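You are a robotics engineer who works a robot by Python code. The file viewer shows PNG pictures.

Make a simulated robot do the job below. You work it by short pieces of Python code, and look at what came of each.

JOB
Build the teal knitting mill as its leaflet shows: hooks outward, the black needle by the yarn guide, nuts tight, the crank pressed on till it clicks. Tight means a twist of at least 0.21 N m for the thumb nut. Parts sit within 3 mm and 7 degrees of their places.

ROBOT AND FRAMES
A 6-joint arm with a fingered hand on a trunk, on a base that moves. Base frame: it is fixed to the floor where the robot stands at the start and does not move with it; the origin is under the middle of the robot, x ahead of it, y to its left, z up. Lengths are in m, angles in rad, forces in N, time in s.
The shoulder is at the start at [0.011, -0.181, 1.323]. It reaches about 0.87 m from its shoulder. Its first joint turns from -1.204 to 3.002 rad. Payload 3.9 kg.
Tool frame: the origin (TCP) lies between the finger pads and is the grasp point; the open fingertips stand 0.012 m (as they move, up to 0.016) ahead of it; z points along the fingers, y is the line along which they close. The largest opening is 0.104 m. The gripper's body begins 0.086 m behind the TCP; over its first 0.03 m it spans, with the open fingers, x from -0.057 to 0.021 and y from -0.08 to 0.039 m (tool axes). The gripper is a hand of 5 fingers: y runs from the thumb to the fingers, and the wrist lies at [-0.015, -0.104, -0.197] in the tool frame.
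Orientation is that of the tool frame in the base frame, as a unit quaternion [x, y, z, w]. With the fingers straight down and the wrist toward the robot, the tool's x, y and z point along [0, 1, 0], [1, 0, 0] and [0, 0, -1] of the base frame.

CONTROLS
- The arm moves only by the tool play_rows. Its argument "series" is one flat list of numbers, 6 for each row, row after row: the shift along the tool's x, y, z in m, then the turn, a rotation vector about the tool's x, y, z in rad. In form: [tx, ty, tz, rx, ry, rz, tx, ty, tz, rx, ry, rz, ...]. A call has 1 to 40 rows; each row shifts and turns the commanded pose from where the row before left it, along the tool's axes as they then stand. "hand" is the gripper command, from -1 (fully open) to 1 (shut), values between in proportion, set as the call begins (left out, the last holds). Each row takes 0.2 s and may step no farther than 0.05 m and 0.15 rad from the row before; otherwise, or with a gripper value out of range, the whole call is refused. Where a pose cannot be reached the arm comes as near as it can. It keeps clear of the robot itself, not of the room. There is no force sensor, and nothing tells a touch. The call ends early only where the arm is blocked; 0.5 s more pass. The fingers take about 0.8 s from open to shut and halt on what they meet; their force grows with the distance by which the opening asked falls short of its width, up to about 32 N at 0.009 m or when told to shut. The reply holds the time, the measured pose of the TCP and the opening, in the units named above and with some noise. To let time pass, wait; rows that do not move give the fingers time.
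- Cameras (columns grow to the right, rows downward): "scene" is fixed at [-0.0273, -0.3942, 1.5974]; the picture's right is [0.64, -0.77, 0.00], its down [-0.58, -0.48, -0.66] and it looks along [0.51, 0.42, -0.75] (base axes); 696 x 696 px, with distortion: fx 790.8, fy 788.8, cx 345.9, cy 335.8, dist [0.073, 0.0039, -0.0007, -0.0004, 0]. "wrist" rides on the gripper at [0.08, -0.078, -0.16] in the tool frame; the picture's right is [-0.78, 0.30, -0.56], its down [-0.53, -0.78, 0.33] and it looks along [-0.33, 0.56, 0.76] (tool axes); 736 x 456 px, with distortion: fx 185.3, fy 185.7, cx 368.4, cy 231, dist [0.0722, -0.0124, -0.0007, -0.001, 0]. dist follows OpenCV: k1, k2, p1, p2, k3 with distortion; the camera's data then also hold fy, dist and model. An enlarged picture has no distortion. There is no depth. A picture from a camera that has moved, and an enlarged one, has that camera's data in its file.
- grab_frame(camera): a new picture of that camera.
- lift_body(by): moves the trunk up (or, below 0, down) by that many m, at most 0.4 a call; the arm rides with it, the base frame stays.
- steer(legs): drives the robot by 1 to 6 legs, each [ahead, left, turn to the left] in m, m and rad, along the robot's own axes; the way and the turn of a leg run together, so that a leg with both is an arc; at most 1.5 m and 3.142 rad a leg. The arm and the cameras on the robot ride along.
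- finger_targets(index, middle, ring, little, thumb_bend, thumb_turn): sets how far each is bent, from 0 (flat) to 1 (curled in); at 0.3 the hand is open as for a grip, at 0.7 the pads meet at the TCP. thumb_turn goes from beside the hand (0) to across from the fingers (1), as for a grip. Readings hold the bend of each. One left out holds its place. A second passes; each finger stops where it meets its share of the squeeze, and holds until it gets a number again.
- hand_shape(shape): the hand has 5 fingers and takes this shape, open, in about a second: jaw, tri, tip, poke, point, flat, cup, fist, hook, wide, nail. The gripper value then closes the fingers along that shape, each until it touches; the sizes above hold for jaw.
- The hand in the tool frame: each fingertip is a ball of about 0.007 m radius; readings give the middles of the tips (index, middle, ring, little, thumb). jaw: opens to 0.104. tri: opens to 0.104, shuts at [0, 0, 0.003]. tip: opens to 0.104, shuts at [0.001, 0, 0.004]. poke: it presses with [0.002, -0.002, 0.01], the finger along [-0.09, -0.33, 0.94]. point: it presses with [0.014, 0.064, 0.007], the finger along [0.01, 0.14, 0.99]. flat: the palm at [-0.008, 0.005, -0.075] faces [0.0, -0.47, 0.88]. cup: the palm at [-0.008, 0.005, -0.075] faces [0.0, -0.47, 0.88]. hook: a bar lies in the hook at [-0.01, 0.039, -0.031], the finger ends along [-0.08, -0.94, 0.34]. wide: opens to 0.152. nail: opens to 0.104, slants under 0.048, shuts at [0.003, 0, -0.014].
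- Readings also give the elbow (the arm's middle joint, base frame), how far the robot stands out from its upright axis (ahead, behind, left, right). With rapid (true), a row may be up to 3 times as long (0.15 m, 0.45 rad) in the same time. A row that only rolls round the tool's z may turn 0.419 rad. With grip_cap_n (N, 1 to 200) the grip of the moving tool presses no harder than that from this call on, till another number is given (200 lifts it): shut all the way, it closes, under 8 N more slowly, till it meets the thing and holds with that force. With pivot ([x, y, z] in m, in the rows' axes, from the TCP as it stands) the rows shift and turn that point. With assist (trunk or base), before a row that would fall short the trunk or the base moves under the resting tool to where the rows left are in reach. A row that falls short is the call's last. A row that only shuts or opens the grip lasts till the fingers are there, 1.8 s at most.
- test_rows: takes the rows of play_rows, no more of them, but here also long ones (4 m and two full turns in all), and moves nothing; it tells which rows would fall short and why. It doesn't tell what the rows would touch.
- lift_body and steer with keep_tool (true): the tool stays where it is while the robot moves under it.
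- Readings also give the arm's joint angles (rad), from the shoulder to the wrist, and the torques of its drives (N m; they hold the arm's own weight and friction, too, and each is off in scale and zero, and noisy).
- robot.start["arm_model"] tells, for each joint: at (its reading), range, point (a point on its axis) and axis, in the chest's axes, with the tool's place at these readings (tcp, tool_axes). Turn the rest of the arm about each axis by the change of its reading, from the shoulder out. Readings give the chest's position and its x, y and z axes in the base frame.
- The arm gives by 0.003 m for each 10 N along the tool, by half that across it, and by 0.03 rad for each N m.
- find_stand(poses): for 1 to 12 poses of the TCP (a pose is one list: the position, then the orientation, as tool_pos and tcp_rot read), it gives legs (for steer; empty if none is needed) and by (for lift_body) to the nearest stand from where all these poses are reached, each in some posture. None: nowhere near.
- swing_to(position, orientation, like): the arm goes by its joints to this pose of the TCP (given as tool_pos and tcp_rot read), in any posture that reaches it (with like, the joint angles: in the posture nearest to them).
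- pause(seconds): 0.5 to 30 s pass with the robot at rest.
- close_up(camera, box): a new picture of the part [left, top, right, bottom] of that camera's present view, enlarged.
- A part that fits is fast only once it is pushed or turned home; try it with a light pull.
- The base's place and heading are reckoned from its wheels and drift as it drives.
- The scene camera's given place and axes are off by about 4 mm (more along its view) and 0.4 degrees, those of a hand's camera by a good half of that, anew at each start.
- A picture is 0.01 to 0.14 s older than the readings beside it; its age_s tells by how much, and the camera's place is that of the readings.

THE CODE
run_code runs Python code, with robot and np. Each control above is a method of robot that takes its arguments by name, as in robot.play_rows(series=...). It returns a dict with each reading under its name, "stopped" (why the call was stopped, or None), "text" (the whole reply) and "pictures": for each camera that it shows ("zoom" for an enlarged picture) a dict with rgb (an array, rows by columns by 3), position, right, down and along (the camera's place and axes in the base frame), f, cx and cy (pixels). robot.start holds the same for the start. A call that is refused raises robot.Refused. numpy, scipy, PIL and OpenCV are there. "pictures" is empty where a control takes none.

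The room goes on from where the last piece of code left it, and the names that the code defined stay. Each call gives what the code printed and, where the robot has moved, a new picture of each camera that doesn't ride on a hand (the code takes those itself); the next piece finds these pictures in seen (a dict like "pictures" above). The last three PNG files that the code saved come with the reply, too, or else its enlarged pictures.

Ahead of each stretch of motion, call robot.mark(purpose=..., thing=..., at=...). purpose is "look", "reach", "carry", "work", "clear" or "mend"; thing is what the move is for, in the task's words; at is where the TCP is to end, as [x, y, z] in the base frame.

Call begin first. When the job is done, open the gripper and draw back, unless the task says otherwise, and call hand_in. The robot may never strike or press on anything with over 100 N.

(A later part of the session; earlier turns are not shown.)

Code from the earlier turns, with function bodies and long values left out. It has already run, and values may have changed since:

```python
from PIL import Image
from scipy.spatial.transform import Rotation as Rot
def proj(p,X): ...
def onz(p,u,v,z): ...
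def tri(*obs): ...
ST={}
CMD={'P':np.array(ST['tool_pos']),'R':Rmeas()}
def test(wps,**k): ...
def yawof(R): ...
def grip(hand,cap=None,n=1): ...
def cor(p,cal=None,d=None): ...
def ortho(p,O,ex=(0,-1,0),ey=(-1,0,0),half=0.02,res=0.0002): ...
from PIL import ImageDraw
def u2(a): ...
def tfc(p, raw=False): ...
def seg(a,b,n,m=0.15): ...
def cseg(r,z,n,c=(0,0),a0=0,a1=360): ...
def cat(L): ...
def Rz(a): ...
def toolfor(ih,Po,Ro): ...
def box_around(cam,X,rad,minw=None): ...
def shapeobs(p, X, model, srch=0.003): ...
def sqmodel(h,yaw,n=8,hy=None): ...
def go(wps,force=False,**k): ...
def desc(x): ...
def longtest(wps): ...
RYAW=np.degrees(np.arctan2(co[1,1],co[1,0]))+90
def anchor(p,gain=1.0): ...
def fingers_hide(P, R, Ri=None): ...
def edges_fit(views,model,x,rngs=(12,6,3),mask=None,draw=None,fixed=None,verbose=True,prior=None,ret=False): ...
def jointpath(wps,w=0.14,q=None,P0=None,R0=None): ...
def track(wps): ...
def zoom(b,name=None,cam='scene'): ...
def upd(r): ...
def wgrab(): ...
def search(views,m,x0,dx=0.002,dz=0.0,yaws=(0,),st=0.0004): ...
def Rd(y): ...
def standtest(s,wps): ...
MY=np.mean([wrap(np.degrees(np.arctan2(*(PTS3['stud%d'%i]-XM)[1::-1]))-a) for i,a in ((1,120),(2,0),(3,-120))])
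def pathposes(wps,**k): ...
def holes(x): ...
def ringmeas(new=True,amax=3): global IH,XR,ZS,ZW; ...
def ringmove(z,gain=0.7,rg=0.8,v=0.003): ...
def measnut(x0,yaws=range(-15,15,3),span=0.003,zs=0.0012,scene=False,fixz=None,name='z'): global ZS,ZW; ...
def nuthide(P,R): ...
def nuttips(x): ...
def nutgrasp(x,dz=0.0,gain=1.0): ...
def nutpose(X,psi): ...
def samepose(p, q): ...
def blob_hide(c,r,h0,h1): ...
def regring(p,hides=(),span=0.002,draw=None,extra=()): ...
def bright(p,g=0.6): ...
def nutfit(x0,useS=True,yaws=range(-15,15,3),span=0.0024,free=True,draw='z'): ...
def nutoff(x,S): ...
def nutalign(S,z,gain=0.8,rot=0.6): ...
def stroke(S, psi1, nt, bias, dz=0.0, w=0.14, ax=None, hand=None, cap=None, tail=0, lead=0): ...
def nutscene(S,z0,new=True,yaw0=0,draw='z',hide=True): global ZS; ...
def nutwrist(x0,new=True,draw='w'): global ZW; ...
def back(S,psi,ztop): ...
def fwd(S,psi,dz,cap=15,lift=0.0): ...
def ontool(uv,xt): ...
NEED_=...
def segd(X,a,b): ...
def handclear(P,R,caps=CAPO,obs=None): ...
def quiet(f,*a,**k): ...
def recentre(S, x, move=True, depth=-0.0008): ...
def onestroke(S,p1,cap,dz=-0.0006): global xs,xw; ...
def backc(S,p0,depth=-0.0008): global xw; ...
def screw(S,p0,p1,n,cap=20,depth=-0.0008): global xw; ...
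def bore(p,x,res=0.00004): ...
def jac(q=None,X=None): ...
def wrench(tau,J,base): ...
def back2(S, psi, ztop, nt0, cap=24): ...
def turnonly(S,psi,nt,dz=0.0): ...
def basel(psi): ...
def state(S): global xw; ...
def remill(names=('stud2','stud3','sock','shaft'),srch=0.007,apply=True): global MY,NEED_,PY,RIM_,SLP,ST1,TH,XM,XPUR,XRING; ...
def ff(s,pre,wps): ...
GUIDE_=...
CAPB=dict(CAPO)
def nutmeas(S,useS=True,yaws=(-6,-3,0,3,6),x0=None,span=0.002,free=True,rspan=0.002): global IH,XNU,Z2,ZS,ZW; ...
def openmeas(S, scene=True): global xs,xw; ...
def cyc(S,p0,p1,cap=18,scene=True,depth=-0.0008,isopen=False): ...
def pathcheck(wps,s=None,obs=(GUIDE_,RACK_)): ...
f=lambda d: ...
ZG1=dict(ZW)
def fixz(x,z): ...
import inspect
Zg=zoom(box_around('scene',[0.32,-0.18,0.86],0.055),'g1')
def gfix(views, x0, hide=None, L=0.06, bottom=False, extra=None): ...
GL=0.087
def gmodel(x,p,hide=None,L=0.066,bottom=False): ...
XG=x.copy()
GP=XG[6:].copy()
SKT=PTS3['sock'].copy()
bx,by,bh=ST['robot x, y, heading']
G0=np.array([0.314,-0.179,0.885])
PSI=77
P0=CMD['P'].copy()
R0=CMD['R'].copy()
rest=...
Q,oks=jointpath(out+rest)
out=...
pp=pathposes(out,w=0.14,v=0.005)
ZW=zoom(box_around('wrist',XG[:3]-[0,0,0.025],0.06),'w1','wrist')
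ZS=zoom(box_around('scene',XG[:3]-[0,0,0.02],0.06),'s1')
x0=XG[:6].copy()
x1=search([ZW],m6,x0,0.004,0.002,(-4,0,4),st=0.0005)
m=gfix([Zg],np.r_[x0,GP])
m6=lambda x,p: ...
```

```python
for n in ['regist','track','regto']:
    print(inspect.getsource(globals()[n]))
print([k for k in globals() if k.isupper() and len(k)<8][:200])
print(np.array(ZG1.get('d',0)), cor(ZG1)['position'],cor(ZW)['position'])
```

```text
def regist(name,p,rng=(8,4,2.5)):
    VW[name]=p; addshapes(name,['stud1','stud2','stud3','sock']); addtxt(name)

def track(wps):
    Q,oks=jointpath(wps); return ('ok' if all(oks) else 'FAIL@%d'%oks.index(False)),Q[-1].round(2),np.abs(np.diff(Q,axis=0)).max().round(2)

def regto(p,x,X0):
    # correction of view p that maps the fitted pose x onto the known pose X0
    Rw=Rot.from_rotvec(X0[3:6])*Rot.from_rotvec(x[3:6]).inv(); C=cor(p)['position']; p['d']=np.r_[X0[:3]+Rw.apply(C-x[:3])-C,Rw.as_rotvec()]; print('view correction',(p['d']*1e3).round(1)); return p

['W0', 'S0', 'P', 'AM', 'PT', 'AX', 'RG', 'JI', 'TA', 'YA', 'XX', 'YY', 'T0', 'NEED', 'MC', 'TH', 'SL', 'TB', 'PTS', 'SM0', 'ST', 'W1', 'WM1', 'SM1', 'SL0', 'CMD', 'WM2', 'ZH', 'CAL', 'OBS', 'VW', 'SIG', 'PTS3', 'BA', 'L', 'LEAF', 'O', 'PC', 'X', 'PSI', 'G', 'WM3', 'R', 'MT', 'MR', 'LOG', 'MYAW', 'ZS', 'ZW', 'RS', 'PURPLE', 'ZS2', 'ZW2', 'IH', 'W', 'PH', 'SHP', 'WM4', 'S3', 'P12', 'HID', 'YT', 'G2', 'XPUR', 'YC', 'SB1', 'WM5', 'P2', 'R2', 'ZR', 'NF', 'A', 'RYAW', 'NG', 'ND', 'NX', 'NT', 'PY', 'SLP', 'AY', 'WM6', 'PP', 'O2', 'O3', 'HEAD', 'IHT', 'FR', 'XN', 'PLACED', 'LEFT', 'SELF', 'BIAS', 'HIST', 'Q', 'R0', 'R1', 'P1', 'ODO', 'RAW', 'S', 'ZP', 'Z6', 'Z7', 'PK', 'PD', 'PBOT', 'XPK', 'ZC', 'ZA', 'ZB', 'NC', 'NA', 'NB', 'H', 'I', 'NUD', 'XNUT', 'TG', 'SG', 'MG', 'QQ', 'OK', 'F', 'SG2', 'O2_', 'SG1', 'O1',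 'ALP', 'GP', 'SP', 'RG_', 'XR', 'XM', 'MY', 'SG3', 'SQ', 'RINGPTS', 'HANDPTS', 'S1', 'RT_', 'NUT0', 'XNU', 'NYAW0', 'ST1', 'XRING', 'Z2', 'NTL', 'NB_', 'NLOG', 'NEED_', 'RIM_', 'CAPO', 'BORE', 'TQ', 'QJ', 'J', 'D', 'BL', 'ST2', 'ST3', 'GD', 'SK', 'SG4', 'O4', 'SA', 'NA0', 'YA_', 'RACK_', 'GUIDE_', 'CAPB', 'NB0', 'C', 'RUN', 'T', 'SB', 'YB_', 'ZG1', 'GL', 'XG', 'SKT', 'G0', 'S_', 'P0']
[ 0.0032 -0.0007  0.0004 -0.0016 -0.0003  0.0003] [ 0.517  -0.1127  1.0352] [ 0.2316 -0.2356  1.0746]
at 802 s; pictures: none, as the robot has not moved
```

```python
e1=u2(RYAW); e2=u2(RYAW-90)
n0=np.array([0.3269,0.0317,0.823]); slots=[n0+e2*0.034*i+e1*0.048*j for j in (0,1) for i in (3,4,5)]
Zfull=zoom(box_around('wrist',[0.33,-0.13,0.823],0.085),'w2','wrist')
A_=[];B_=[]
SM=sqmodel(0.0056,RYAW,8,0.0026)
for s in slots:
    try:
        uv=proj(cor(Zg),s); src=Zg if 40<uv[0]<656 and 40<uv[1]<656 else None
        if src is None: src=zoom(box_around('scene',s,0.02),None)
        _,a,qa=shapeobs(src,s,SM,0.003); _,b,qb=shapeobs(Zfull,s,SM,0.004); print(s,(a*1e3).round(2),round(qa,3),(b*1e3).round(2),round(qb,3),((b-a)*1e3).round(2))
    except Exception as e: print(e)
```

```text
[ 0.3067 -0.0683  0.823 ] [-0.83 -0.51  0.  ] 0.037 [-2.23  0.49  0.  ] 0.024 [-1.39  1.01  0.  ]
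[ 0.3    -0.1016  0.823 ] [-0.79 -0.6   0.  ] 0.03 [-2.21  0.37  0.  ] 0.02 [-1.42  0.97  0.  ]
[ 0.2932 -0.1349  0.823 ] [-0.56 -0.71  0.  ] 0.033 [-2.2  0.   0. ] 0.031 [-1.64  0.71  0.  ]
[ 0.3537 -0.0778  0.823 ] [-0.61 -0.34  0.  ] 0.027 [-2.03  0.69  0.  ] 0.021 [-1.43  1.02  0.  ]
[ 0.347  -0.1111  0.823 ] [-0.61 -0.52  0.  ] 0.028 [-1.94  0.5   0.  ] 0.03 [-1.33  1.02  0.  ]
[ 0.3403 -0.1444  0.823 ] [-0.4  -0.57  0.  ] 0.022 [-0.33 -0.17  0.  ] 0.075 [0.07 0.41 0.  ]
at 805 s; pictures: w2.png
```

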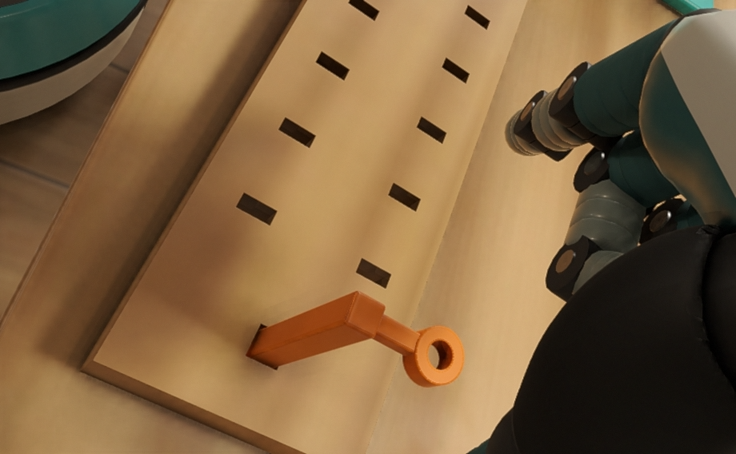

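```python
ZW['d']=np.array([0.0016,-0.0007,0,0,0,0])
x0=np.r_[XG[:6],GP]
m=gfix([Zg,ZG1,ZW],x0)
x=edges_fit([Zg,ZG1,ZW],m,x0,rngs=(6,4,3,2),draw='g',prior=lambda x:np.r_[x[3:5]/0.03,(x[6:]-GP)/0.002])
m=gfix([Zg,ZW],x0)
xb=edges_fit([Zg,ZW],m,x0,rngs=(6,4,3,2),prior=lambda x:np.r_[x[3:5]/0.03,(x[6:]-GP)/0.002])
P,R=tfc(ZW); print(P,CMD['P'])
for i,p in enumerate([Zg,ZG1,ZW]):
    I=Image.open('g%d.png'%i); uv=proj(cor(p),x[:3]+[0.01,0,-0.006]); I.crop((uv[0]-130,uv[1]-110,uv[0]+130,uv[1]+110)).resize((780,660),Image.NEAREST).save('gg%d.png'%i)
```

```text
pos [ 0.3144 -0.179   0.8912] yaw -14.84 tilt(x,y) [ 0.88 -1.14] [ 0.0048  0.0235 -0.0029  0.008   0.0038  0.0032  0.007 ] ['114/127 med 0.19', '105/131 med 0.31', '113/127 med 0.53']
pos [ 0.3118 -0.1807  0.8933] yaw -11.60 tilt(x,y) [ 1.01 -1.09] [ 0.0047  0.0248 -0.003   0.008   0.0038  0.0026  0.0065] ['121/127 med 0.22', '116/127 med 0.26']
[ 0.3291 -0.1774  0.9154] [ 0.325 -0.174  0.917]
at 805 s; pictures: gg0.png, gg1.png, gg2.png
```

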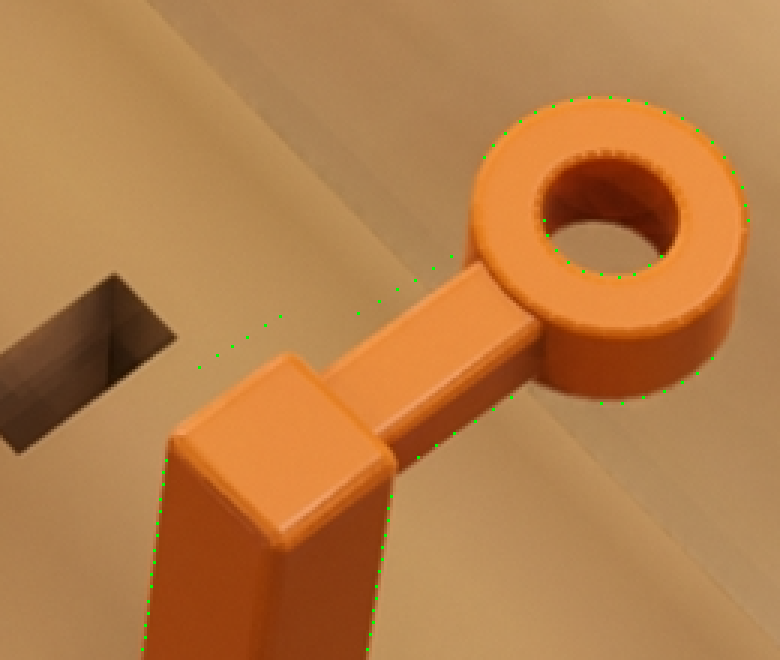

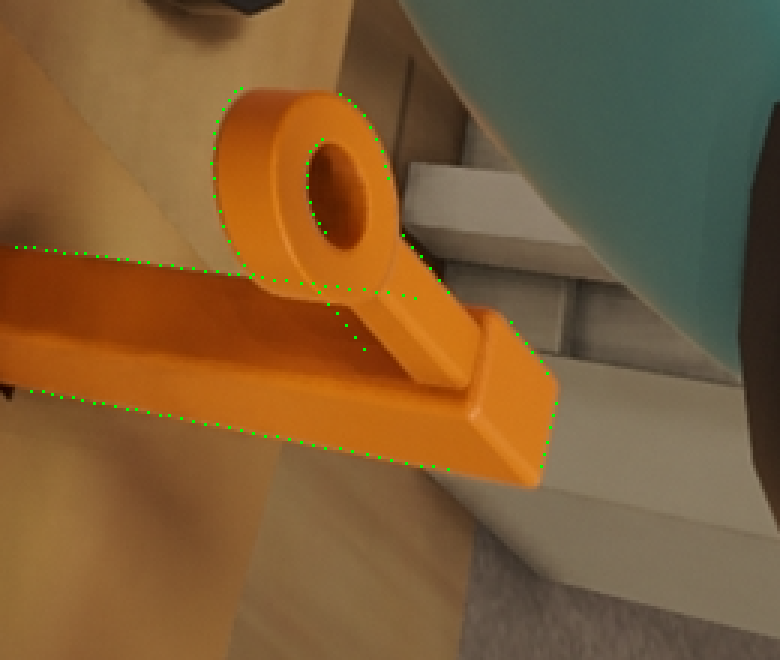

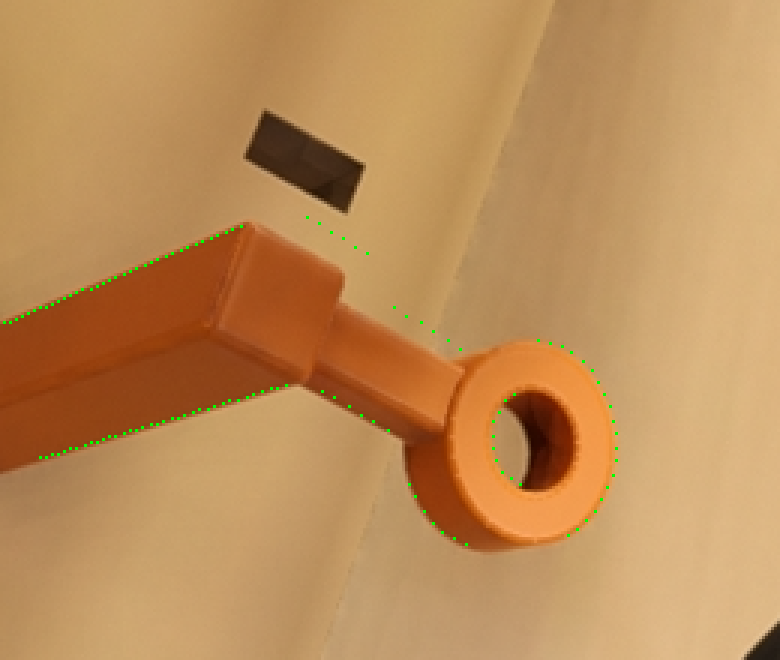

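```python
V=[Zg,ZG1,ZW]
def px(i,u,v):
    uv=proj(cor(V[i]),x[:3]+[0.01,0,-0.006]); return (cor(V[i]),round(uv[0]-130)+u/3-0.33,round(uv[1]-110)+v/3-0.33)
Tp,e=tri(px(0,284,449),px(1,514,398),px(2,279,300)); print(Tp,e)
Ty,e=tri(px(0,610,213),px(1,338,195),px(2,532,441)); print(Ty,e, np.linalg.norm((Ty-Tp)[:2]), np.degrees(np.arctan2(*(Ty-Tp)[1::-1])))
GP=np.array([0.0048,np.linalg.norm((Ty-Tp)[:2]),Ty[2]-Tp[2],0.008,0.0038,0.003,0.007])
def gmodel(x,p,hide=None,L=0.066,bottom=False):
    h,ex,ez,er,br,aw,et=x[6:13] if len(x)>6 else GP
    R=Rot.from_rotvec(x[3:6]).as_matrix(); c=R.T@(cor(p)['position']-x[:3]); f=0.0007; Ls=[]
    cs=np.array([[a*(h-f),b*(h-f)] for a in (1,-1) for b in (1,-1)]); d=-c[:2]/np.linalg.norm(c[:2]); n=np.array([-d[1],d[0]])
    for s in (1,-1):
        q=cs[np.argmax(s*cs@n)]+s*n*f; Ls.append(seg([q[0],q[1],-0.008],[q[0],q[1],-L],36,0.0))
    for a in (1,-1):
        if a*c[1]<0.005: Ls.append(seg([-h,a*(h-0.0003),-0.0002],[h,a*(h-0.0003),-0.0002],8,0.15))
    if c[0]>-0.005: Ls.append(seg([-h+0.0003,-h,-0.0002],[-h+0.0003,h,-0.0002],8,0.15))
    ce=np.degrees(np.arctan2(c[1],c[0]-0.024))
    def ring(r,z,a0,a1,n,skip=True):
        X,T=cseg(r,z,n,(ex,0),a0,a1); k=np.cos(np.radians(np.linspace(a0,a1,n,endpoint=False)))>-0.7 if skip else np.ones(n,bool); return X[k],T[k]
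    Ls+= [ring(er,ez,ce+100,ce+260,20),ring(er,ez-et,ce-70,ce+70,16),ring(br,ez,ce-75,ce+75,10,False)]
    s=np.sign(c[1]); az=ez-0.5*et; Ls+=[seg([h+0.003,-s*aw,az+0.0028],[ex-er-0.001,-s*aw,az+0.0028],6,0),seg([h+0.003,s*aw,az-0.0028],[ex-er-0.001,s*aw,az-0.0028],6,0)]
    if bottom:
        for ax_ in (0,1):
            s=np.sign(c[ax_]); a=np.array([s*(h-0.0003),-h,-GL+0.0002]); b=np.array([s*(h-0.0003),h,-GL+0.0002])
            if ax_==1: a=a[[1,0,2]]; b=b[[1,0,2]]
            if abs(c[ax_])>0.02: Ls.append(seg(a,b,7,0.15))
    return cat(Ls)
x0=np.r_[Tp,0,0,np.arctan2(*(Ty-Tp)[1::-1]),GP]
m=gfix(V,x0,L=0.055)
xg=edges_fit(V,m,x0,rngs=(8,6,4,3,2),draw='g',prior=lambda x:np.r_[x[3:5]/0.03,(x[6:]-GP)/0.002])
m=gfix([Zg,ZW],xg,L=0.055)
xb=edges_fit([Zg,ZW],m,xg,rngs=(4,3,2),prior=lambda x:np.r_[x[3:5]/0.03,(x[6:]-GP)/0.002])
for i,p in enumerate(V):
    I=Image.open('g%d.png'%i); uv=proj(cor(p),x[:3]+[0.01,0,-0.006]); I.crop((uv[0]-130,uv[1]-110,uv[0]+130,uv[1]+110)).resize((780,660),Image.NEAREST).save('gg%d.png'%i)
```

```text
[ 0.3125 -0.18    0.8891] [0.0002699978809588478, 0.0005432189382026797, 0.0002757083261966121]
[ 0.337  -0.1849  0.8881] [0.00019514418192789315, 0.0003330488718731198, 0.00033320991963070194] 0.025039327300202235 -11.414361226414705
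pos [ 0.3128 -0.18    0.8896] yaw -12.00 tilt(x,y) [-0.75 -2.23] [ 0.0048  0.0247 -0.0017  0.008   0.0037  0.0028  0.0066] ['129/129 med 0.23', '86/135 med 0.51', '116/129 med 0.51']
pos [ 0.3118 -0.1807  0.8917] yaw -11.61 tilt(x,y) [ 1.05 -1.06] [ 0.0047  0.0248 -0.0012  0.008   0.0038  0.0028  0.0065] ['129/129 med 0.22', '121/128 med 0.28']
at 805 s; pictures: gg0.png, gg1.png, gg2.png
```

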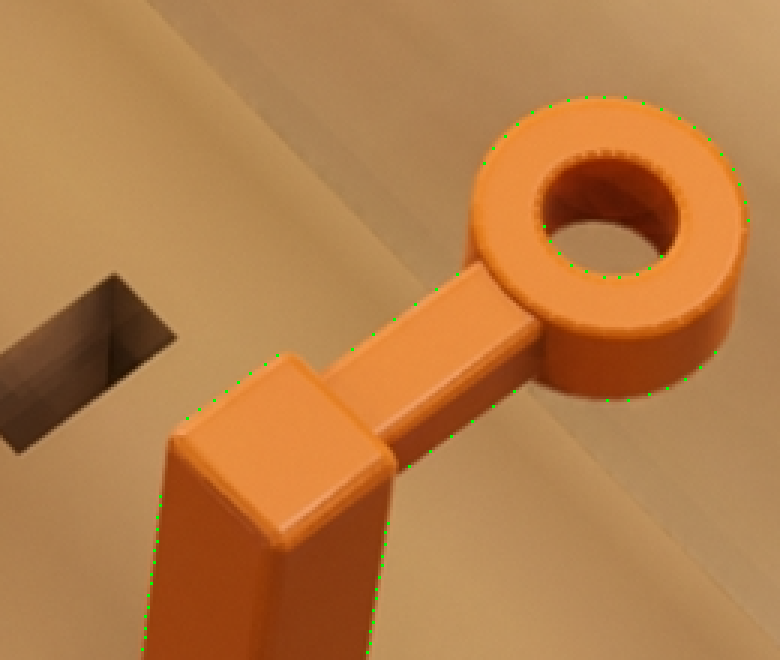

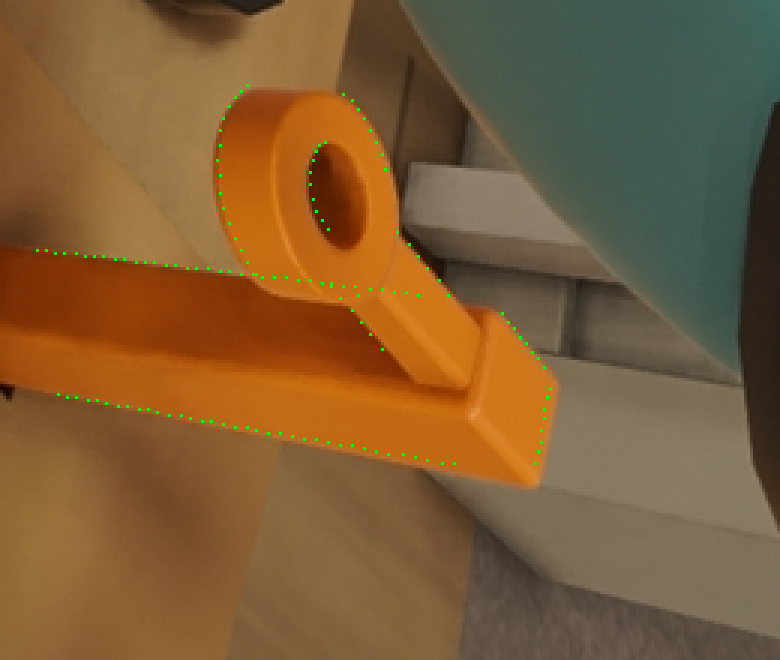

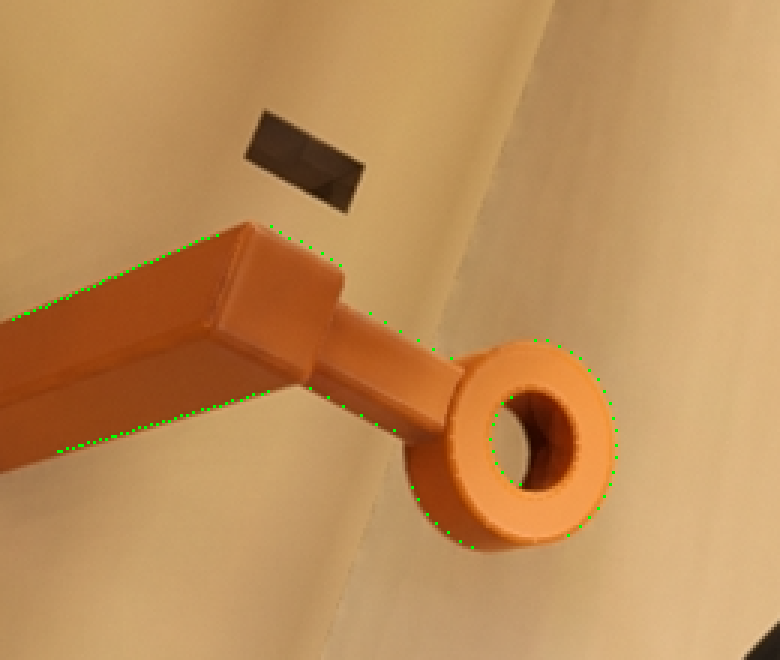

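```python
GP=np.array([0.0048,0.0248,-0.0013,0.008,0.0038,0.0028,0.0065])
Rl=Rot.from_rotvec(np.radians([0.4,2.2,0])).as_matrix(); print(Rl[:,2])
XG=np.r_[0.3126,-0.1801,0.8895,Rot.from_matrix(Rl@Rz(-11.6)).as_rotvec()]
anchor(ZW)
Rg=Rl@Rd(78.2); Pg=XG[:3]-Rg@np.array([0.0003,-0.0005,-0.006])
print(Pg)
go([(Pg+[0.002,0.0005,0.014],Rg,0.012),(Pg,Rg,0.008)],hand=0.52,ease=False,tail=1)
print(ST['fingertips'])
def gmeas(x0,scene=True,bottom=False,L=0.055,span=0.002,reg=None,tp=0.03,zp=0.002,rad=0.06):
    global ZW,ZS
    R=Rot.from_rotvec(x0[3:6]).as_matrix(); c=x0[:3]-R[:,2]*0.04
    ZW=zoom(box_around('wrist',c,rad),None,'wrist'); 
    if reg is not None: ZW['d']=reg(ZW) if callable(reg) else reg
    V=[ZW]
    if scene: ZS=zoom(box_around('scene',c,0.055),None); V.append(ZS)
    h=fingers_hide(*tfc(ZW)); m=gfix(V,np.r_[x0[:6],GP],[h],L,bottom); m6=lambda x,p:m(np.r_[x[:6],GP],p)
    x1=search(V,m6,x0[:6],span,0.0,(0,),st=0.0004)
    pr=lambda x:np.r_[(x[2]-x0[2])/zp,(x[3:5]-x0[3:5])/tp]
    return edges_fit(V,m6,x1,rngs=(6,4,3,2),draw='g',prior=pr)
x=gmeas(XG,False,reg=np.array([0.0016,-0.0007,0,0,0,0]),tp=0.005,zp=0.0003,rad=0.045)
P,R=tfc(ZW); print('post top in tool',(R.T@(x[:3]-P)*1e3).round(1),'tool-cmd',((P-CMD['P'])*1e3).round(1))
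```

```text
[ 0.0384 -0.007   0.9992]
[ 0.3128 -0.1796  0.8835]
t 808.8 pos [0.3114, -0.1793, 0.8837] dP mm [-1.4  0.3  0.2] dR deg [ 0.35 -0.43  0.06] yaw 78.3 w 0.0299 stop None chest z 1.3222
[[0.0011, 0.0156, 0.0026], [-0.0085, -0.0036, -0.0481], [-0.0253, -0.0071, -0.0554], [-0.0363, -0.0082, -0.0638], [0.0003, -0.0175, 0.0024]]
pos [ 0.3149 -0.1801  0.8895] yaw -11.48 tilt(x,y) [ 2.15 -0.37] [] ['56/80 med 0.01']
post top in tool [-1.4 -0.4 -6.5] tool-cmd [ 0.7  0.3 -0.5]
at 809 s; pictures: scene, g0.png
```

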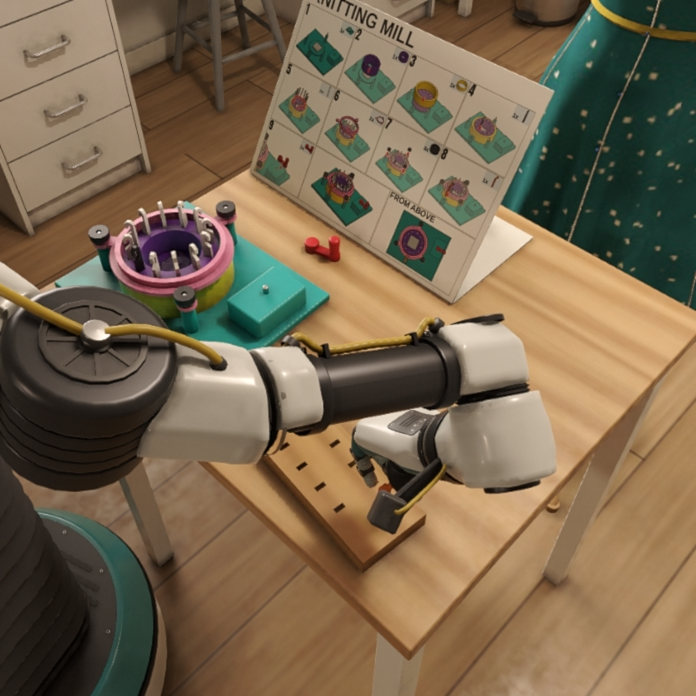

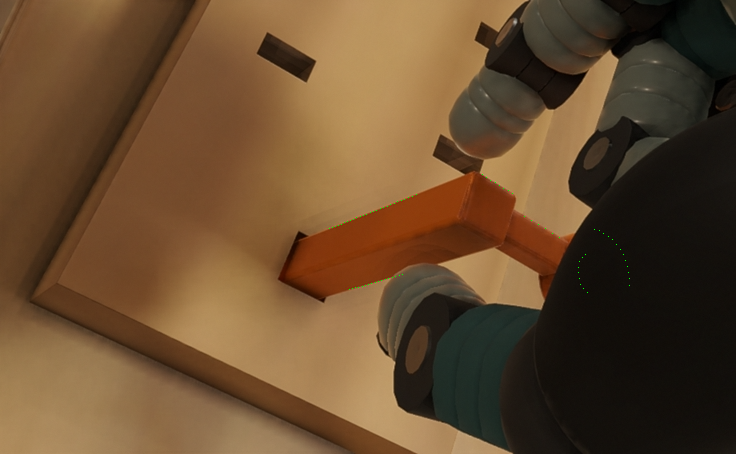

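```python
Tt=onz(cor(ZW),488,210,0.8895); P,R=tfc(ZW); print(Tt,(R.T@(Tt-P)*1e3).round(1))
im=ortho(ZW,[0.3126,-0.1801,0.8893],half=0.012,res=0.00004); I=Image.fromarray(im); d=ImageDraw.Draw(I)
X,T=sqmodel(0.0048,-11.6,12)
for q in X: u=300-q[1]/0.00004; v=300-q[0]/0.00004; d.ellipse([u-1,v-1,u+1,v+1],fill=(0,255,0))
I.save('o.png')
for s in slots[2:3]:
    _,b,qb=shapeobs(ZW,s+[-0.00056,-0.00071,0],SM,0.003); print(b*1e3,qb)
```

```text
[ 0.3145 -0.1807  0.8895] [-1.2 -1.1 -6.6]
[ 2.1677 -0.0021  0.    ] 0.018179281447905357
at 809 s; pictures: o.png
```

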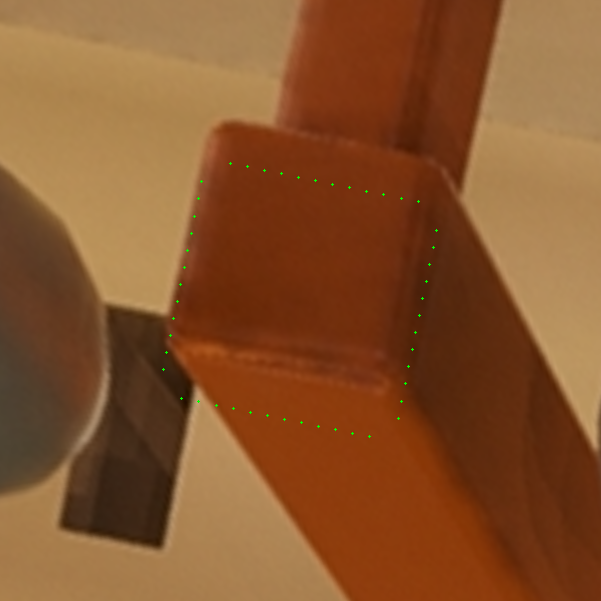

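```python
Pg2=CMD['P']+CMD['R']@np.array([-0.0017,0,0])
go([(Pg2,None)],ease=False)
grip(1,cap=14,n=2); print(ST['fingertips'],ST['gripper_width'])
robot.mark(purpose='carry',thing='yarn guide',at=[float(SKT[0]),float(SKT[1]),0.894])
up=-CMD['R'][:,2]
go([(Pg2+up*0.004,None),(Pg2+up*0.036,None,0.008)],ease=False)
print(ST['fingertips'],ST['gripper_width'])
ZW=zoom(box_around('wrist',CMD['P']-[0,0,0.04],0.06),'w1','wrist'); ZS=zoom(box_around('scene',CMD['P']-[0,0,0.045],0.06),'s1')
```

```text
t 809.6 pos [0.3117, -0.1812, 0.8826] dP mm [-2.7 -1.2 -0.8] dR deg [ 0.35 -0.43  0.06] yaw 78.3 w 0.0256 stop None chest z 1.3222
t 811.1 pos [0.3115, -0.1811, 0.8824] dP mm [-2.9 -1.1 -1. ] dR deg [ 0.35 -0.43  0.06] yaw 78.3 w 0.0084 stop None chest z 1.3222
[[0.001, 0.0085, 0.0028], [-0.0086, -0.0039, -0.0505], [-0.0256, -0.0069, -0.0596], [-0.0359, -0.0088, -0.0661], [0.0003, -0.0109, 0.0019]] 0.0084
t 812.7 pos [0.3148, -0.18, 0.9179] dP mm [-1.   0.2 -1.5] dR deg [ 0.21 -0.65  0.06] yaw 78.3 w 0.0071 stop None chest z 1.3222
[[0.0005, 0.0086, 0.004], [-0.0079, -0.0009, -0.0586], [-0.0252, -0.0041, -0.0658], [-0.0371, -0.0056, -0.071], [0.0002, -0.0098, 0.0016]] 0.0071
at 813 s; pictures: scene, w1.png, s1.png
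```

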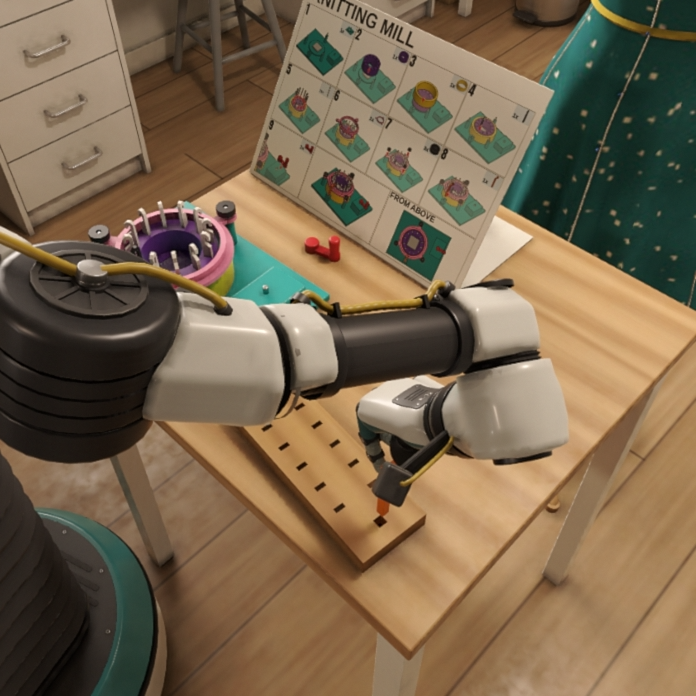

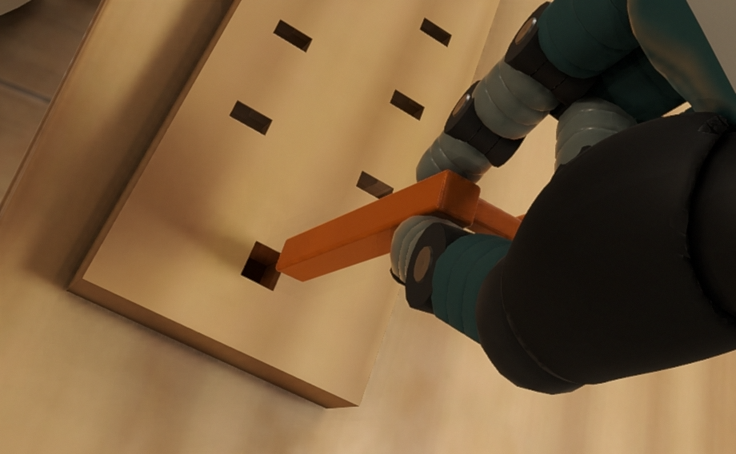

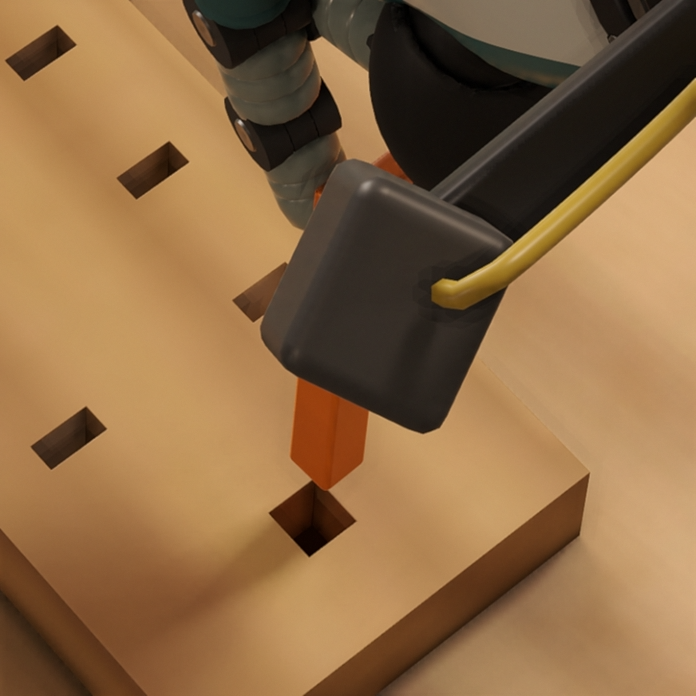

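```python
def gmod2(x,p,x0):
    # post only (+arm edges); x[6]=length, x[7]=half width
    GLx=x[6]; h=x[7]; f=0.0007; R=Rot.from_rotvec(x0[3:6]).as_matrix(); c=R.T@(cor(p)['position']-x0[:3]); Ls=[]
    cs=np.array([[a*(h-f),b*(h-f)] for a in (1,-1) for b in (1,-1)]); d=-c[:2]/np.linalg.norm(c[:2]); n=np.array([-d[1],d[0]])
    for s in (1,-1):
        q=cs[np.argmax(s*cs@n)]+s*n*f; Ls.append(seg([q[0],q[1],-0.003],[q[0],q[1],-GLx+0.002],60,0.0))
    sx,sy=np.sign(c[:2]); k=h-0.0002
    Ls.append(seg([sx*k,sy*k,-0.004],[sx*k,sy*k,-GLx+0.003],30,0.0))
    Ls+=[seg([-h,-sy*(h-0.0001),-0.0004],[h,-sy*(h-0.0001),-0.0004],10,0.15),seg([-sx*(h-0.0001),-h,-0.0004],[-sx*(h-0.0001),h,-0.0004],10,0.15)]
    Ls+=[seg([-h,sy*(h-0.0001),-GLx+0.0004],[h,sy*(h-0.0001),-GLx+0.0004],12,0.15),seg([sx*(h-0.0001),-h,-GLx+0.0004],[sx*(h-0.0001),h,-GLx+0.0004],12,0.15)]
    aw=GP[5]; az=GP[2]-0.5*GP[6]; Ls+=[seg([h+0.003,-sy*aw,az+0.0028],[0.0125,-sy*aw,az+0.0028],6,0),seg([h+0.003,sy*aw,az-0.0028],[0.0125,sy*aw,az-0.0028],6,0)]
    return cat(Ls)
def gfix2(views,x0,hides):
    msk={}; R=Rot.from_rotvec(x0[3:6]).as_matrix()
    for p in views:
        q=cor(p); X,T=gmod2(x0,q,x0); Wd=x0[:3]+X@R.T; v=np.ones(len(X),bool)
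        for h in hides: v&=~h(q,Wd)
        uv=proj(q,Wd); H,W_=q['rgb'].shape[:2]; v&=(uv[:,0]>8)&(uv[:,0]<W_-8)&(uv[:,1]>8)&(uv[:,1]<H-8); msk[id(q['rgb'])]=v
    def m(x,p):
        X,T=gmod2(x if len(x)>6 else np.r_[x,x0[6:]],p,x0); v=msk[id(p['rgb'])]; return X[v],T[v]
    return m
ZW=zoom(box_around('wrist',CMD['P']-[0,0,0.03],0.04),'w1','wrist'); P,R=tfc(ZW)
Rgt=R@Rd(90).T@np.eye(3); top=P+R@np.array([0.0005,-0.0005,-0.0065])
Ro=R@(Rd(78.2).T@Rz(-11.6))
x0=np.r_[top,Rot.from_matrix(Ro).as_rotvec(),0.085,0.0048]
for nm,c in (('top',top),('bot',top-Ro[:,2]*0.085)): print(nm,proj(cor(ZW),c))
h=fingers_hide(P,R); m=gfix2([ZW],x0,[h])
best=None
for GL0 in (0.081,0.085,0.089):
    x0[6]=GL0; x1=search([ZW],m,x0,0.002,0.0,(0,),st=0.0004)
    x=edges_fit([ZW],m,x1,rngs=(10,6,4,3,2),draw='g',prior=lambda x:np.r_[(x[2]-top[2])/0.0003,(x[7]-0.0048)/0.0005])
    print((R.T@(x[:3]-P)*1e3).round(1))
```

```text
top [464.7649 204.6126]
bot [255.3358 278.1757]
pos [ 0.3158 -0.1772  0.9227] yaw -3.24 tilt(x,y) [2.18 0.6 ] [0.0857 0.0049] ['136/156 med 0.11']
[ 0.1  1.  -6.5]
pos [ 0.3161 -0.177   0.9227] yaw -3.24 tilt(x,y) [1.88 0.39] [0.0876 0.0049] ['137/156 med 0.02']
[-0.2  1.2 -6.5]
pos [ 0.3161 -0.177   0.9227] yaw -3.19 tilt(x,y) [1.91 0.41] [0.0875 0.0049] ['137/156 med 0.03']
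[-0.2  1.2 -6.5]
at 813 s; pictures: w1.png, g0.png
```

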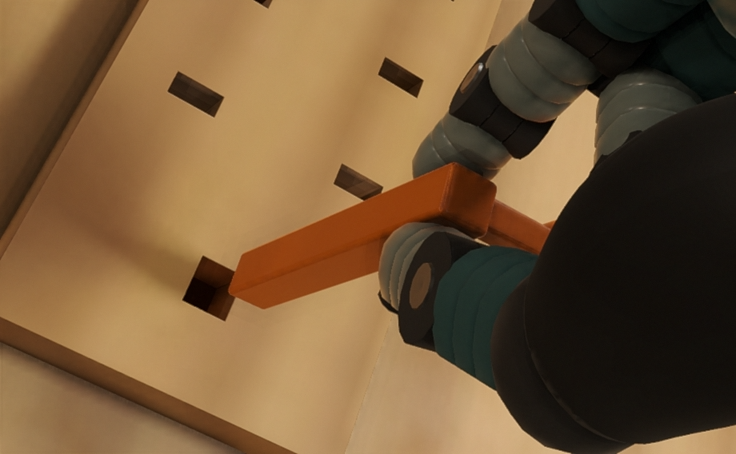

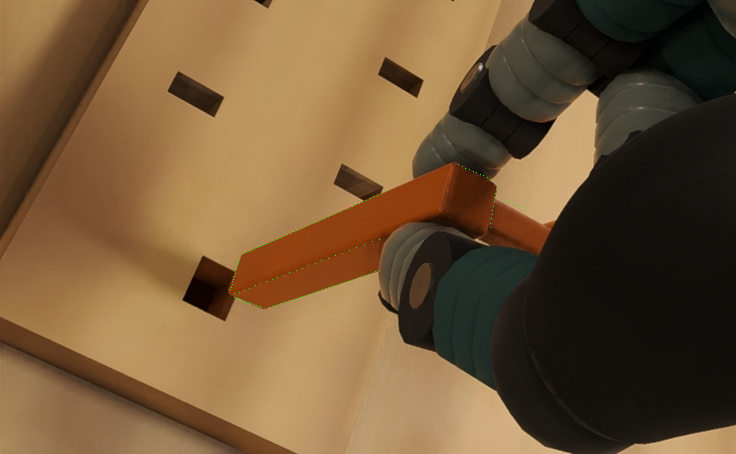

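```python
GL=0.0865
def gviews(x):
    R=Rot.from_rotvec(x[3:6]).as_matrix()
    return [zoom(box_around('wrist',x[:3]-R[:,2]*d,0.01),None,'wrist') for d in (0.012,0.062)]
def gfit(V,x0,span=0.0015,hides=(),zp=0.0003,freeL=False):
    P,R=tfc(V[0]); h=fingers_hide(P,R); x0=np.r_[x0[:6],GL,0.0049]; m=gfix2(V,x0,[h]+list(hides))
    x1=search(V,m,x0,span,0.0,(-3,0,3),st=0.0003)
    x=edges_fit(V,m,x1,rngs=(10,6,4,3,2),draw='g',prior=lambda x:np.r_[(x[2]-x0[2])/zp,(x[7]-0.0049)/0.0003,(x[6]-GL)/(0.005 if freeL else 0.0001)])
    Ro=Rot.from_rotvec(x[3:6]).as_matrix(); print('top in tool',(R.T@(x[:3]-P)*1e3).round(1),'bottom',x[:3]-Ro[:,2]*x[6],'tool-cmd',((P-CMD['P'])*1e3).round(1)); return x
V=gviews(x); xq=gfit(V,x,freeL=True); xq2=gfit(V,x)
```

```text
pos [ 0.3158 -0.1773  0.9227] yaw -3.37 tilt(x,y) [2.23 0.54] [0.0858 0.0049] ['132/153 med 0.05', '131/153 med 0.05']
top in tool [ 0.1  0.9 -6.5] bottom [ 0.3124 -0.1781  0.837 ] tool-cmd [-0.3  2.2 -3.2]
pos [ 0.3157 -0.1773  0.9227] yaw -3.39 tilt(x,y) [2.01 0.39] [0.0865 0.0049] ['133/153 med 0.06', '133/153 med 0.12']
top in tool [ 0.1  0.9 -6.5] bottom [ 0.3127 -0.1779  0.8362] tool-cmd [-0.3  2.2 -3.2]
at 813 s; pictures: g0.png, g1.png
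```

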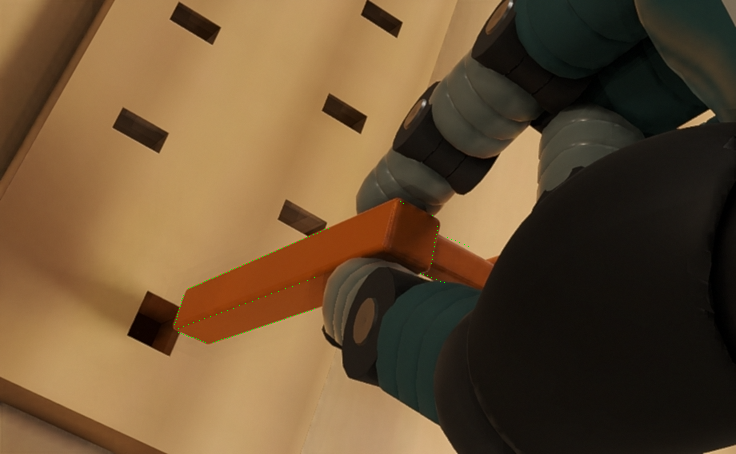

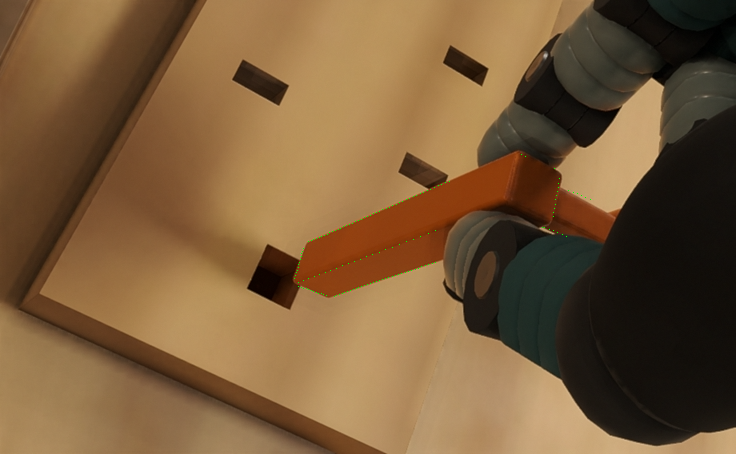

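```python
P,R=tfc(V[0]); xg=xq2.copy(); Ro=Rz(-0.8)@Rot.from_rotvec(xg[3:6]).as_matrix()
IH=(R.T@(xg[:3]-P),R.T@Ro)
CMD['P']=CMD['P']+np.array([-0.0003,0.001,-0.0022])
RB=R@CMD['R'].T; print(np.degrees(Rot.from_matrix(RB).as_rotvec()))
Pe,Re=toolfor(IH,SKT+[0,0,GL+0.009],Rz(MY)); print(Pe,yawof(Re))
Rm_=CMD['R']
wps=[(np.array([0.345,-0.15,0.924]),Rm_),(np.array([0.39,-0.07,0.927]),Re),(np.array([0.39,0.02,0.93]),Re),(np.array([0.335,0.135,0.932]),Re),(np.array([0.323,0.215,0.932]),Re),(Pe,Re,0.03)]
print(test(wps)); print(track(wps))
go(wps,tail=1)
ZW=zoom(box_around('wrist',SKT+[0.02,0,0.03],0.075),'w1','wrist'); ZS=zoom(box_around('scene',SKT+[0,0,0.035],0.06),'s1')
```

```text
[ 0.3605 -0.6126  0.0087]
[0.3268 0.2764 0.9301] 80.27716299581495
(20, 'would fall short: row 19, 20 (row 19: joint 2 at its end (1 is at the shoulder); short by 0.015 m and 0.0 rad; another posture of the arm reaches the last pose; with assist the robot looks for a place from which the rows are in reach)\nfingertips at the last pose, as now bent (base frame): [[0.32, 0.282, 0.929], [0.326, 0.268, 0.992], [0.342, 0.263, 0.999], [0.354, 0.259, 1.004], [0.318, 0.263, 0.931]]')
('ok', array([-0.08,  0.34,  2.29,  0.93, -1.69, -0.74]), np.float64(0.26))
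Traceback (most recent call last):
  File "code261", line 9, in <module>
    go(wps,tail=1)
    ~~^^^^^^^^^^^^
  File "code55", line 8, in go
    if not t.startswith('every row') and not force: raise Exception('NOT RUN: '+t)
                                                    ^^^^^^^^^^^^^^^^^^^^^^^^^^^^^^
Exception: NOT RUN: would fall short: row 19, 20 (row 19: joint 2 at its end (1 is at the shoulder); short by 0.015 m and 0.0 rad; another posture of the arm reaches the last pose; with assist the robot looks for a place from which the rows are in reach)
fingertips at the last pose, as now bent (base frame): [[0.32, 0.282, 0.929], [0.326, 0.268, 0.992], [0.342, 0.263, 0.999], [0.354, 0.259, 1.004], [0.318, 0.263, 0.931]]
at 813 s; pictures: scene
```

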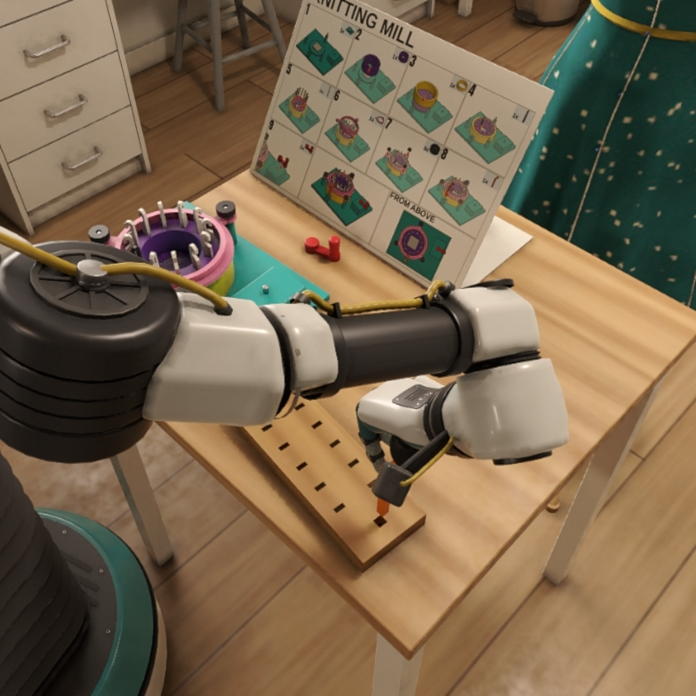

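```python
def tt(dz=0,dyaw=0,dP=(0,0,0),s=None):
    Re2=Rz(dyaw)@Re; w=[(w_[0],w_[1]) for w_ in wps[:-1]]+[(Pe+np.array(dP),Re2),(Pe+np.array(dP)-[0,0,0.036],Re2)]
    w=[(p-[0,0,dz],R_) for p,R_ in w]
    return (longtest(w) if s is None else standtest(s,w))[:150]
for k in [dict(),dict(dyaw=3),dict(dyaw=5),dict(dz=0.03),dict(dz=0.03,dyaw=2),dict(dz=0.03,dP=(0,0.004,0.002)),dict(dP=(0,0,-0.006))]: print(k,tt(**k))
for s in [(bx,by,15),(bx,by,18),(bx,by+0.03,12),(bx-0.03,by+0.03,12)]: print(s,tt(s=s,dP=(0,0.004,0.002)))
print(ST['trunk travel left (down, up)'])
```

```text
{} would fall short: row 6, 7 (row 6: joint 2 at its end (1 is at the shoulder); short by 0.024 m and 0.0 rad; another posture of the arm reaches the las
{'dyaw': 3} would fall short: row 6, 7 (row 6: joint 2 at its end (1 is at the shoulder); short by 0.022 m and 0.017 rad; another posture of the arm reaches the l
{'dyaw': 5} would fall short: row 6, 7 (row 6: joint 2 at its end (1 is at the shoulder); short by 0.02 m and 0.035 rad; another posture of the arm reaches the la
{'dz': 0.03} every row is in reach
{'dz': 0.03, 'dyaw': 2} every row is in reach
{'dz': 0.03, 'dP': (0, 0.004, 0.002)} every row is in reach
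{'dP': (0, 0, -0.006)} would fall short: row 6, 7 (row 6: joint 2 at its end (1 is at the shoulder); short by 0.025 m and 0.0 rad; another posture of the arm reaches the las
(np.float64(-0.036012491471278725), np.float64(0.380870017393936), 15) would fall short: row 3, 4, 5, 6, 7 (row 3: the arm can't take that pose from this posture; short by 0.055 m and 0.0 rad; another posture of the arm r
(np.float64(-0.036012491471278725), np.float64(0.380870017393936), 18) would fall short: row 1, 2, 3, 4, 5, 6, 7 (row 1: joint 4 at its end (1 is at the shoulder); short by 0.004 m and 0.017 rad; another posture of the ar
(np.float64(-0.036012491471278725), np.float64(0.410870017393936), 12) would fall short: row 4, 5 (row 4: the arm can't take that pose from this posture; short by 0.069 m and 0.0 rad; another posture of the arm reaches th
(np.float64(-0.06601249147127872), np.float64(0.410870017393936), 12) every row is in reach
[-0.425, 0.032]
at 813 s; pictures: scene
```

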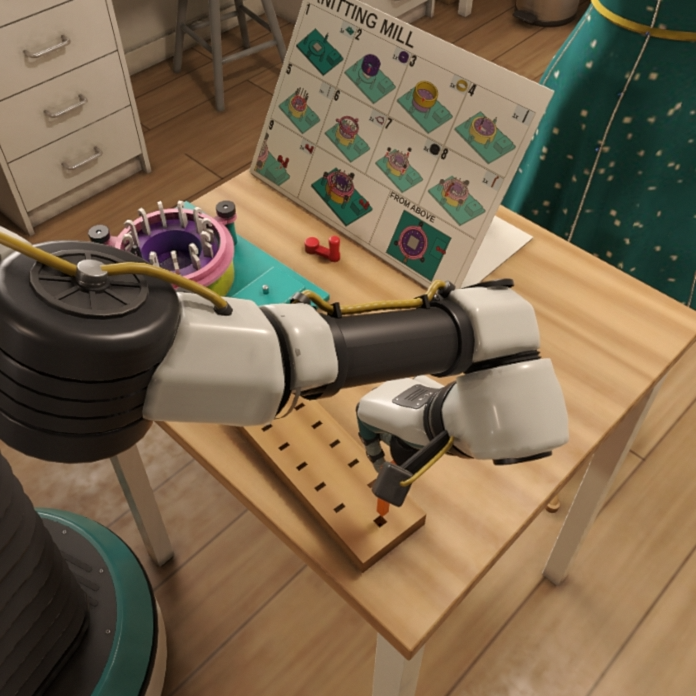

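```python
Q,oks=jointpath(wps); print(Q[8:].round(2))
for xm,x2,dy in [(0.39,0.345,0),(0.41,0.35,0),(0.41,0.345,5),(0.39,0.335,5),(0.39,0.335,8),(0.42,0.355,0)]:
    Rq=Rz(dy)@Re
    w=[(np.array([0.35,-0.15,0.924]),Rm_),(np.array([xm,-0.07,0.926]),Rq),(np.array([xm,0.03,0.927]),Rq),(np.array([x2,0.135,0.928]),Rq),(np.array([0.335,0.215,0.93]),Rq),(Pe,Re,0.03)]
    print(xm,x2,dy,test(w)[1][:170], track(w))
```

```text
[[-0.23  1.33  1.59  2.   -1.14 -1.4 ]
 [-0.23  1.32  1.69  1.94 -1.1  -1.3 ]
 [-0.34  1.4   1.82  1.98 -0.95 -1.24]
 [-0.44  1.48  1.93  1.98 -0.81 -1.18]
 [-0.5   1.53  2.04  1.93 -0.7  -1.08]
 [-0.51  1.48  2.15  1.75 -0.68 -0.91]
 [-0.39  1.22  2.21  1.51 -0.93 -0.77]
 [-0.3   1.01  2.25  1.36 -1.12 -0.71]
 [-0.23  0.81  2.29  1.23 -1.3  -0.68]
 [-0.18  0.67  2.29  1.15 -1.43 -0.68]
 [-0.14  0.53  2.29  1.06 -1.55 -0.7 ]
 [-0.1   0.4   2.29  0.97 -1.65 -0.72]
 [-0.08  0.34  2.29  0.93 -1.69 -0.74]]
0.39 0.345 0 every row is in reach
fingertips at the last pose, as now bent (base frame): [[0.32, 0.282, 0.93], [0.326, 0.268, 0.992], [0.342, 0.262, 1.0], [0.354, 0.259, 1.005], [0.3 ('ok', array([-0.08,  0.34,  2.29,  0.93, -1.69, -0.74]), np.float64(0.17))
0.41 0.35 0 every row is in reach
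fingertips at the last pose, as now bent (base frame): [[0.32, 0.281, 0.929], [0.326, 0.267, 0.992], [0.343, 0.262, 0.999], [0.354, 0.259, 1.005], [ ('ok', array([-0.08,  0.34,  2.29,  0.93, -1.69, -0.74]), np.float64(0.17))
0.41 0.345 5 every row is in reach
fingertips at the last pose, as now bent (base frame): [[0.32, 0.281, 0.93], [0.326, 0.267, 0.992], [0.342, 0.262, 1.0], [0.354, 0.259, 1.005], [0.3 ('ok', array([-0.08,  0.34,  2.29,  0.93, -1.69, -0.74]), np.float64(0.16))
0.39 0.335 5 every row is in reach
fingertips at the last pose, as now bent (base frame): [[0.32, 0.282, 0.93], [0.326, 0.268, 0.992], [0.342, 0.262, 1.0], [0.354, 0.259, 1.005], [0.3 ('ok', array([-0.08,  0.34,  2.29,  0.93, -1.69, -0.74]), np.float64(0.19))
0.39 0.335 8 every row is in reach
fingertips at the last pose, as now bent (base frame): [[0.32, 0.282, 0.929], [0.326, 0.268, 0.992], [0.342, 0.263, 0.999], [0.354, 0.259, 1.005], [ ('ok', array([-0.08,  0.34,  2.29,  0.93, -1.69, -0.74]), np.float64(0.17))
0.42 0.355 0 every row is in reach
fingertips at the last pose, as now bent (base frame): [[0.32, 0.282, 0.929], [0.326, 0.268, 0.992], [0.342, 0.263, 0.999], [0.354, 0.26, 1.005], [0 ('ok', array([-0.08,  0.34,  2.29,  0.93, -1.69, -0.74]), np.float64(0.16))
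at 813 s; pictures: scene
```

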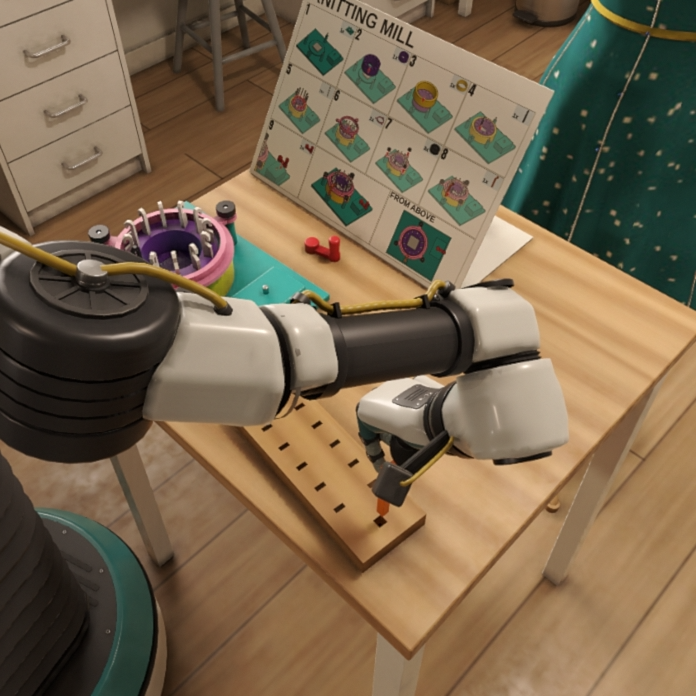

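```python
Rq=Rz(3)@Re
wps=[(np.array([0.35,-0.15,0.924]),Rm_),(np.array([0.405,-0.07,0.926]),Rq),(np.array([0.405,0.03,0.927]),Rq),(np.array([0.345,0.135,0.929]),Rq),(np.array([0.332,0.215,0.931]),Rq),(Pe,Re,0.03)]
print(longtest([(w_[0],w_[1]) for w_ in wps]+[(Pe-[0,0,0.037],Re)]))
go(wps,tail=1)
ZW=zoom(box_around('wrist',SKT+[0.02,0,0.03],0.075),'w1','wrist'); ZS=zoom(box_around('scene',SKT+[0,0,0.035],0.06),'s1')
```

```text
every row is in reach
t 817.8 pos [0.3231, 0.2765, 0.9348] dP mm [-3.7  0.1  4.7] dR deg [ 0.5  -0.66  0.4 ] yaw 80.7 w 0.0071 stop None chest z 1.322
at 818 s; pictures: scene, w1.png, s1.png
```

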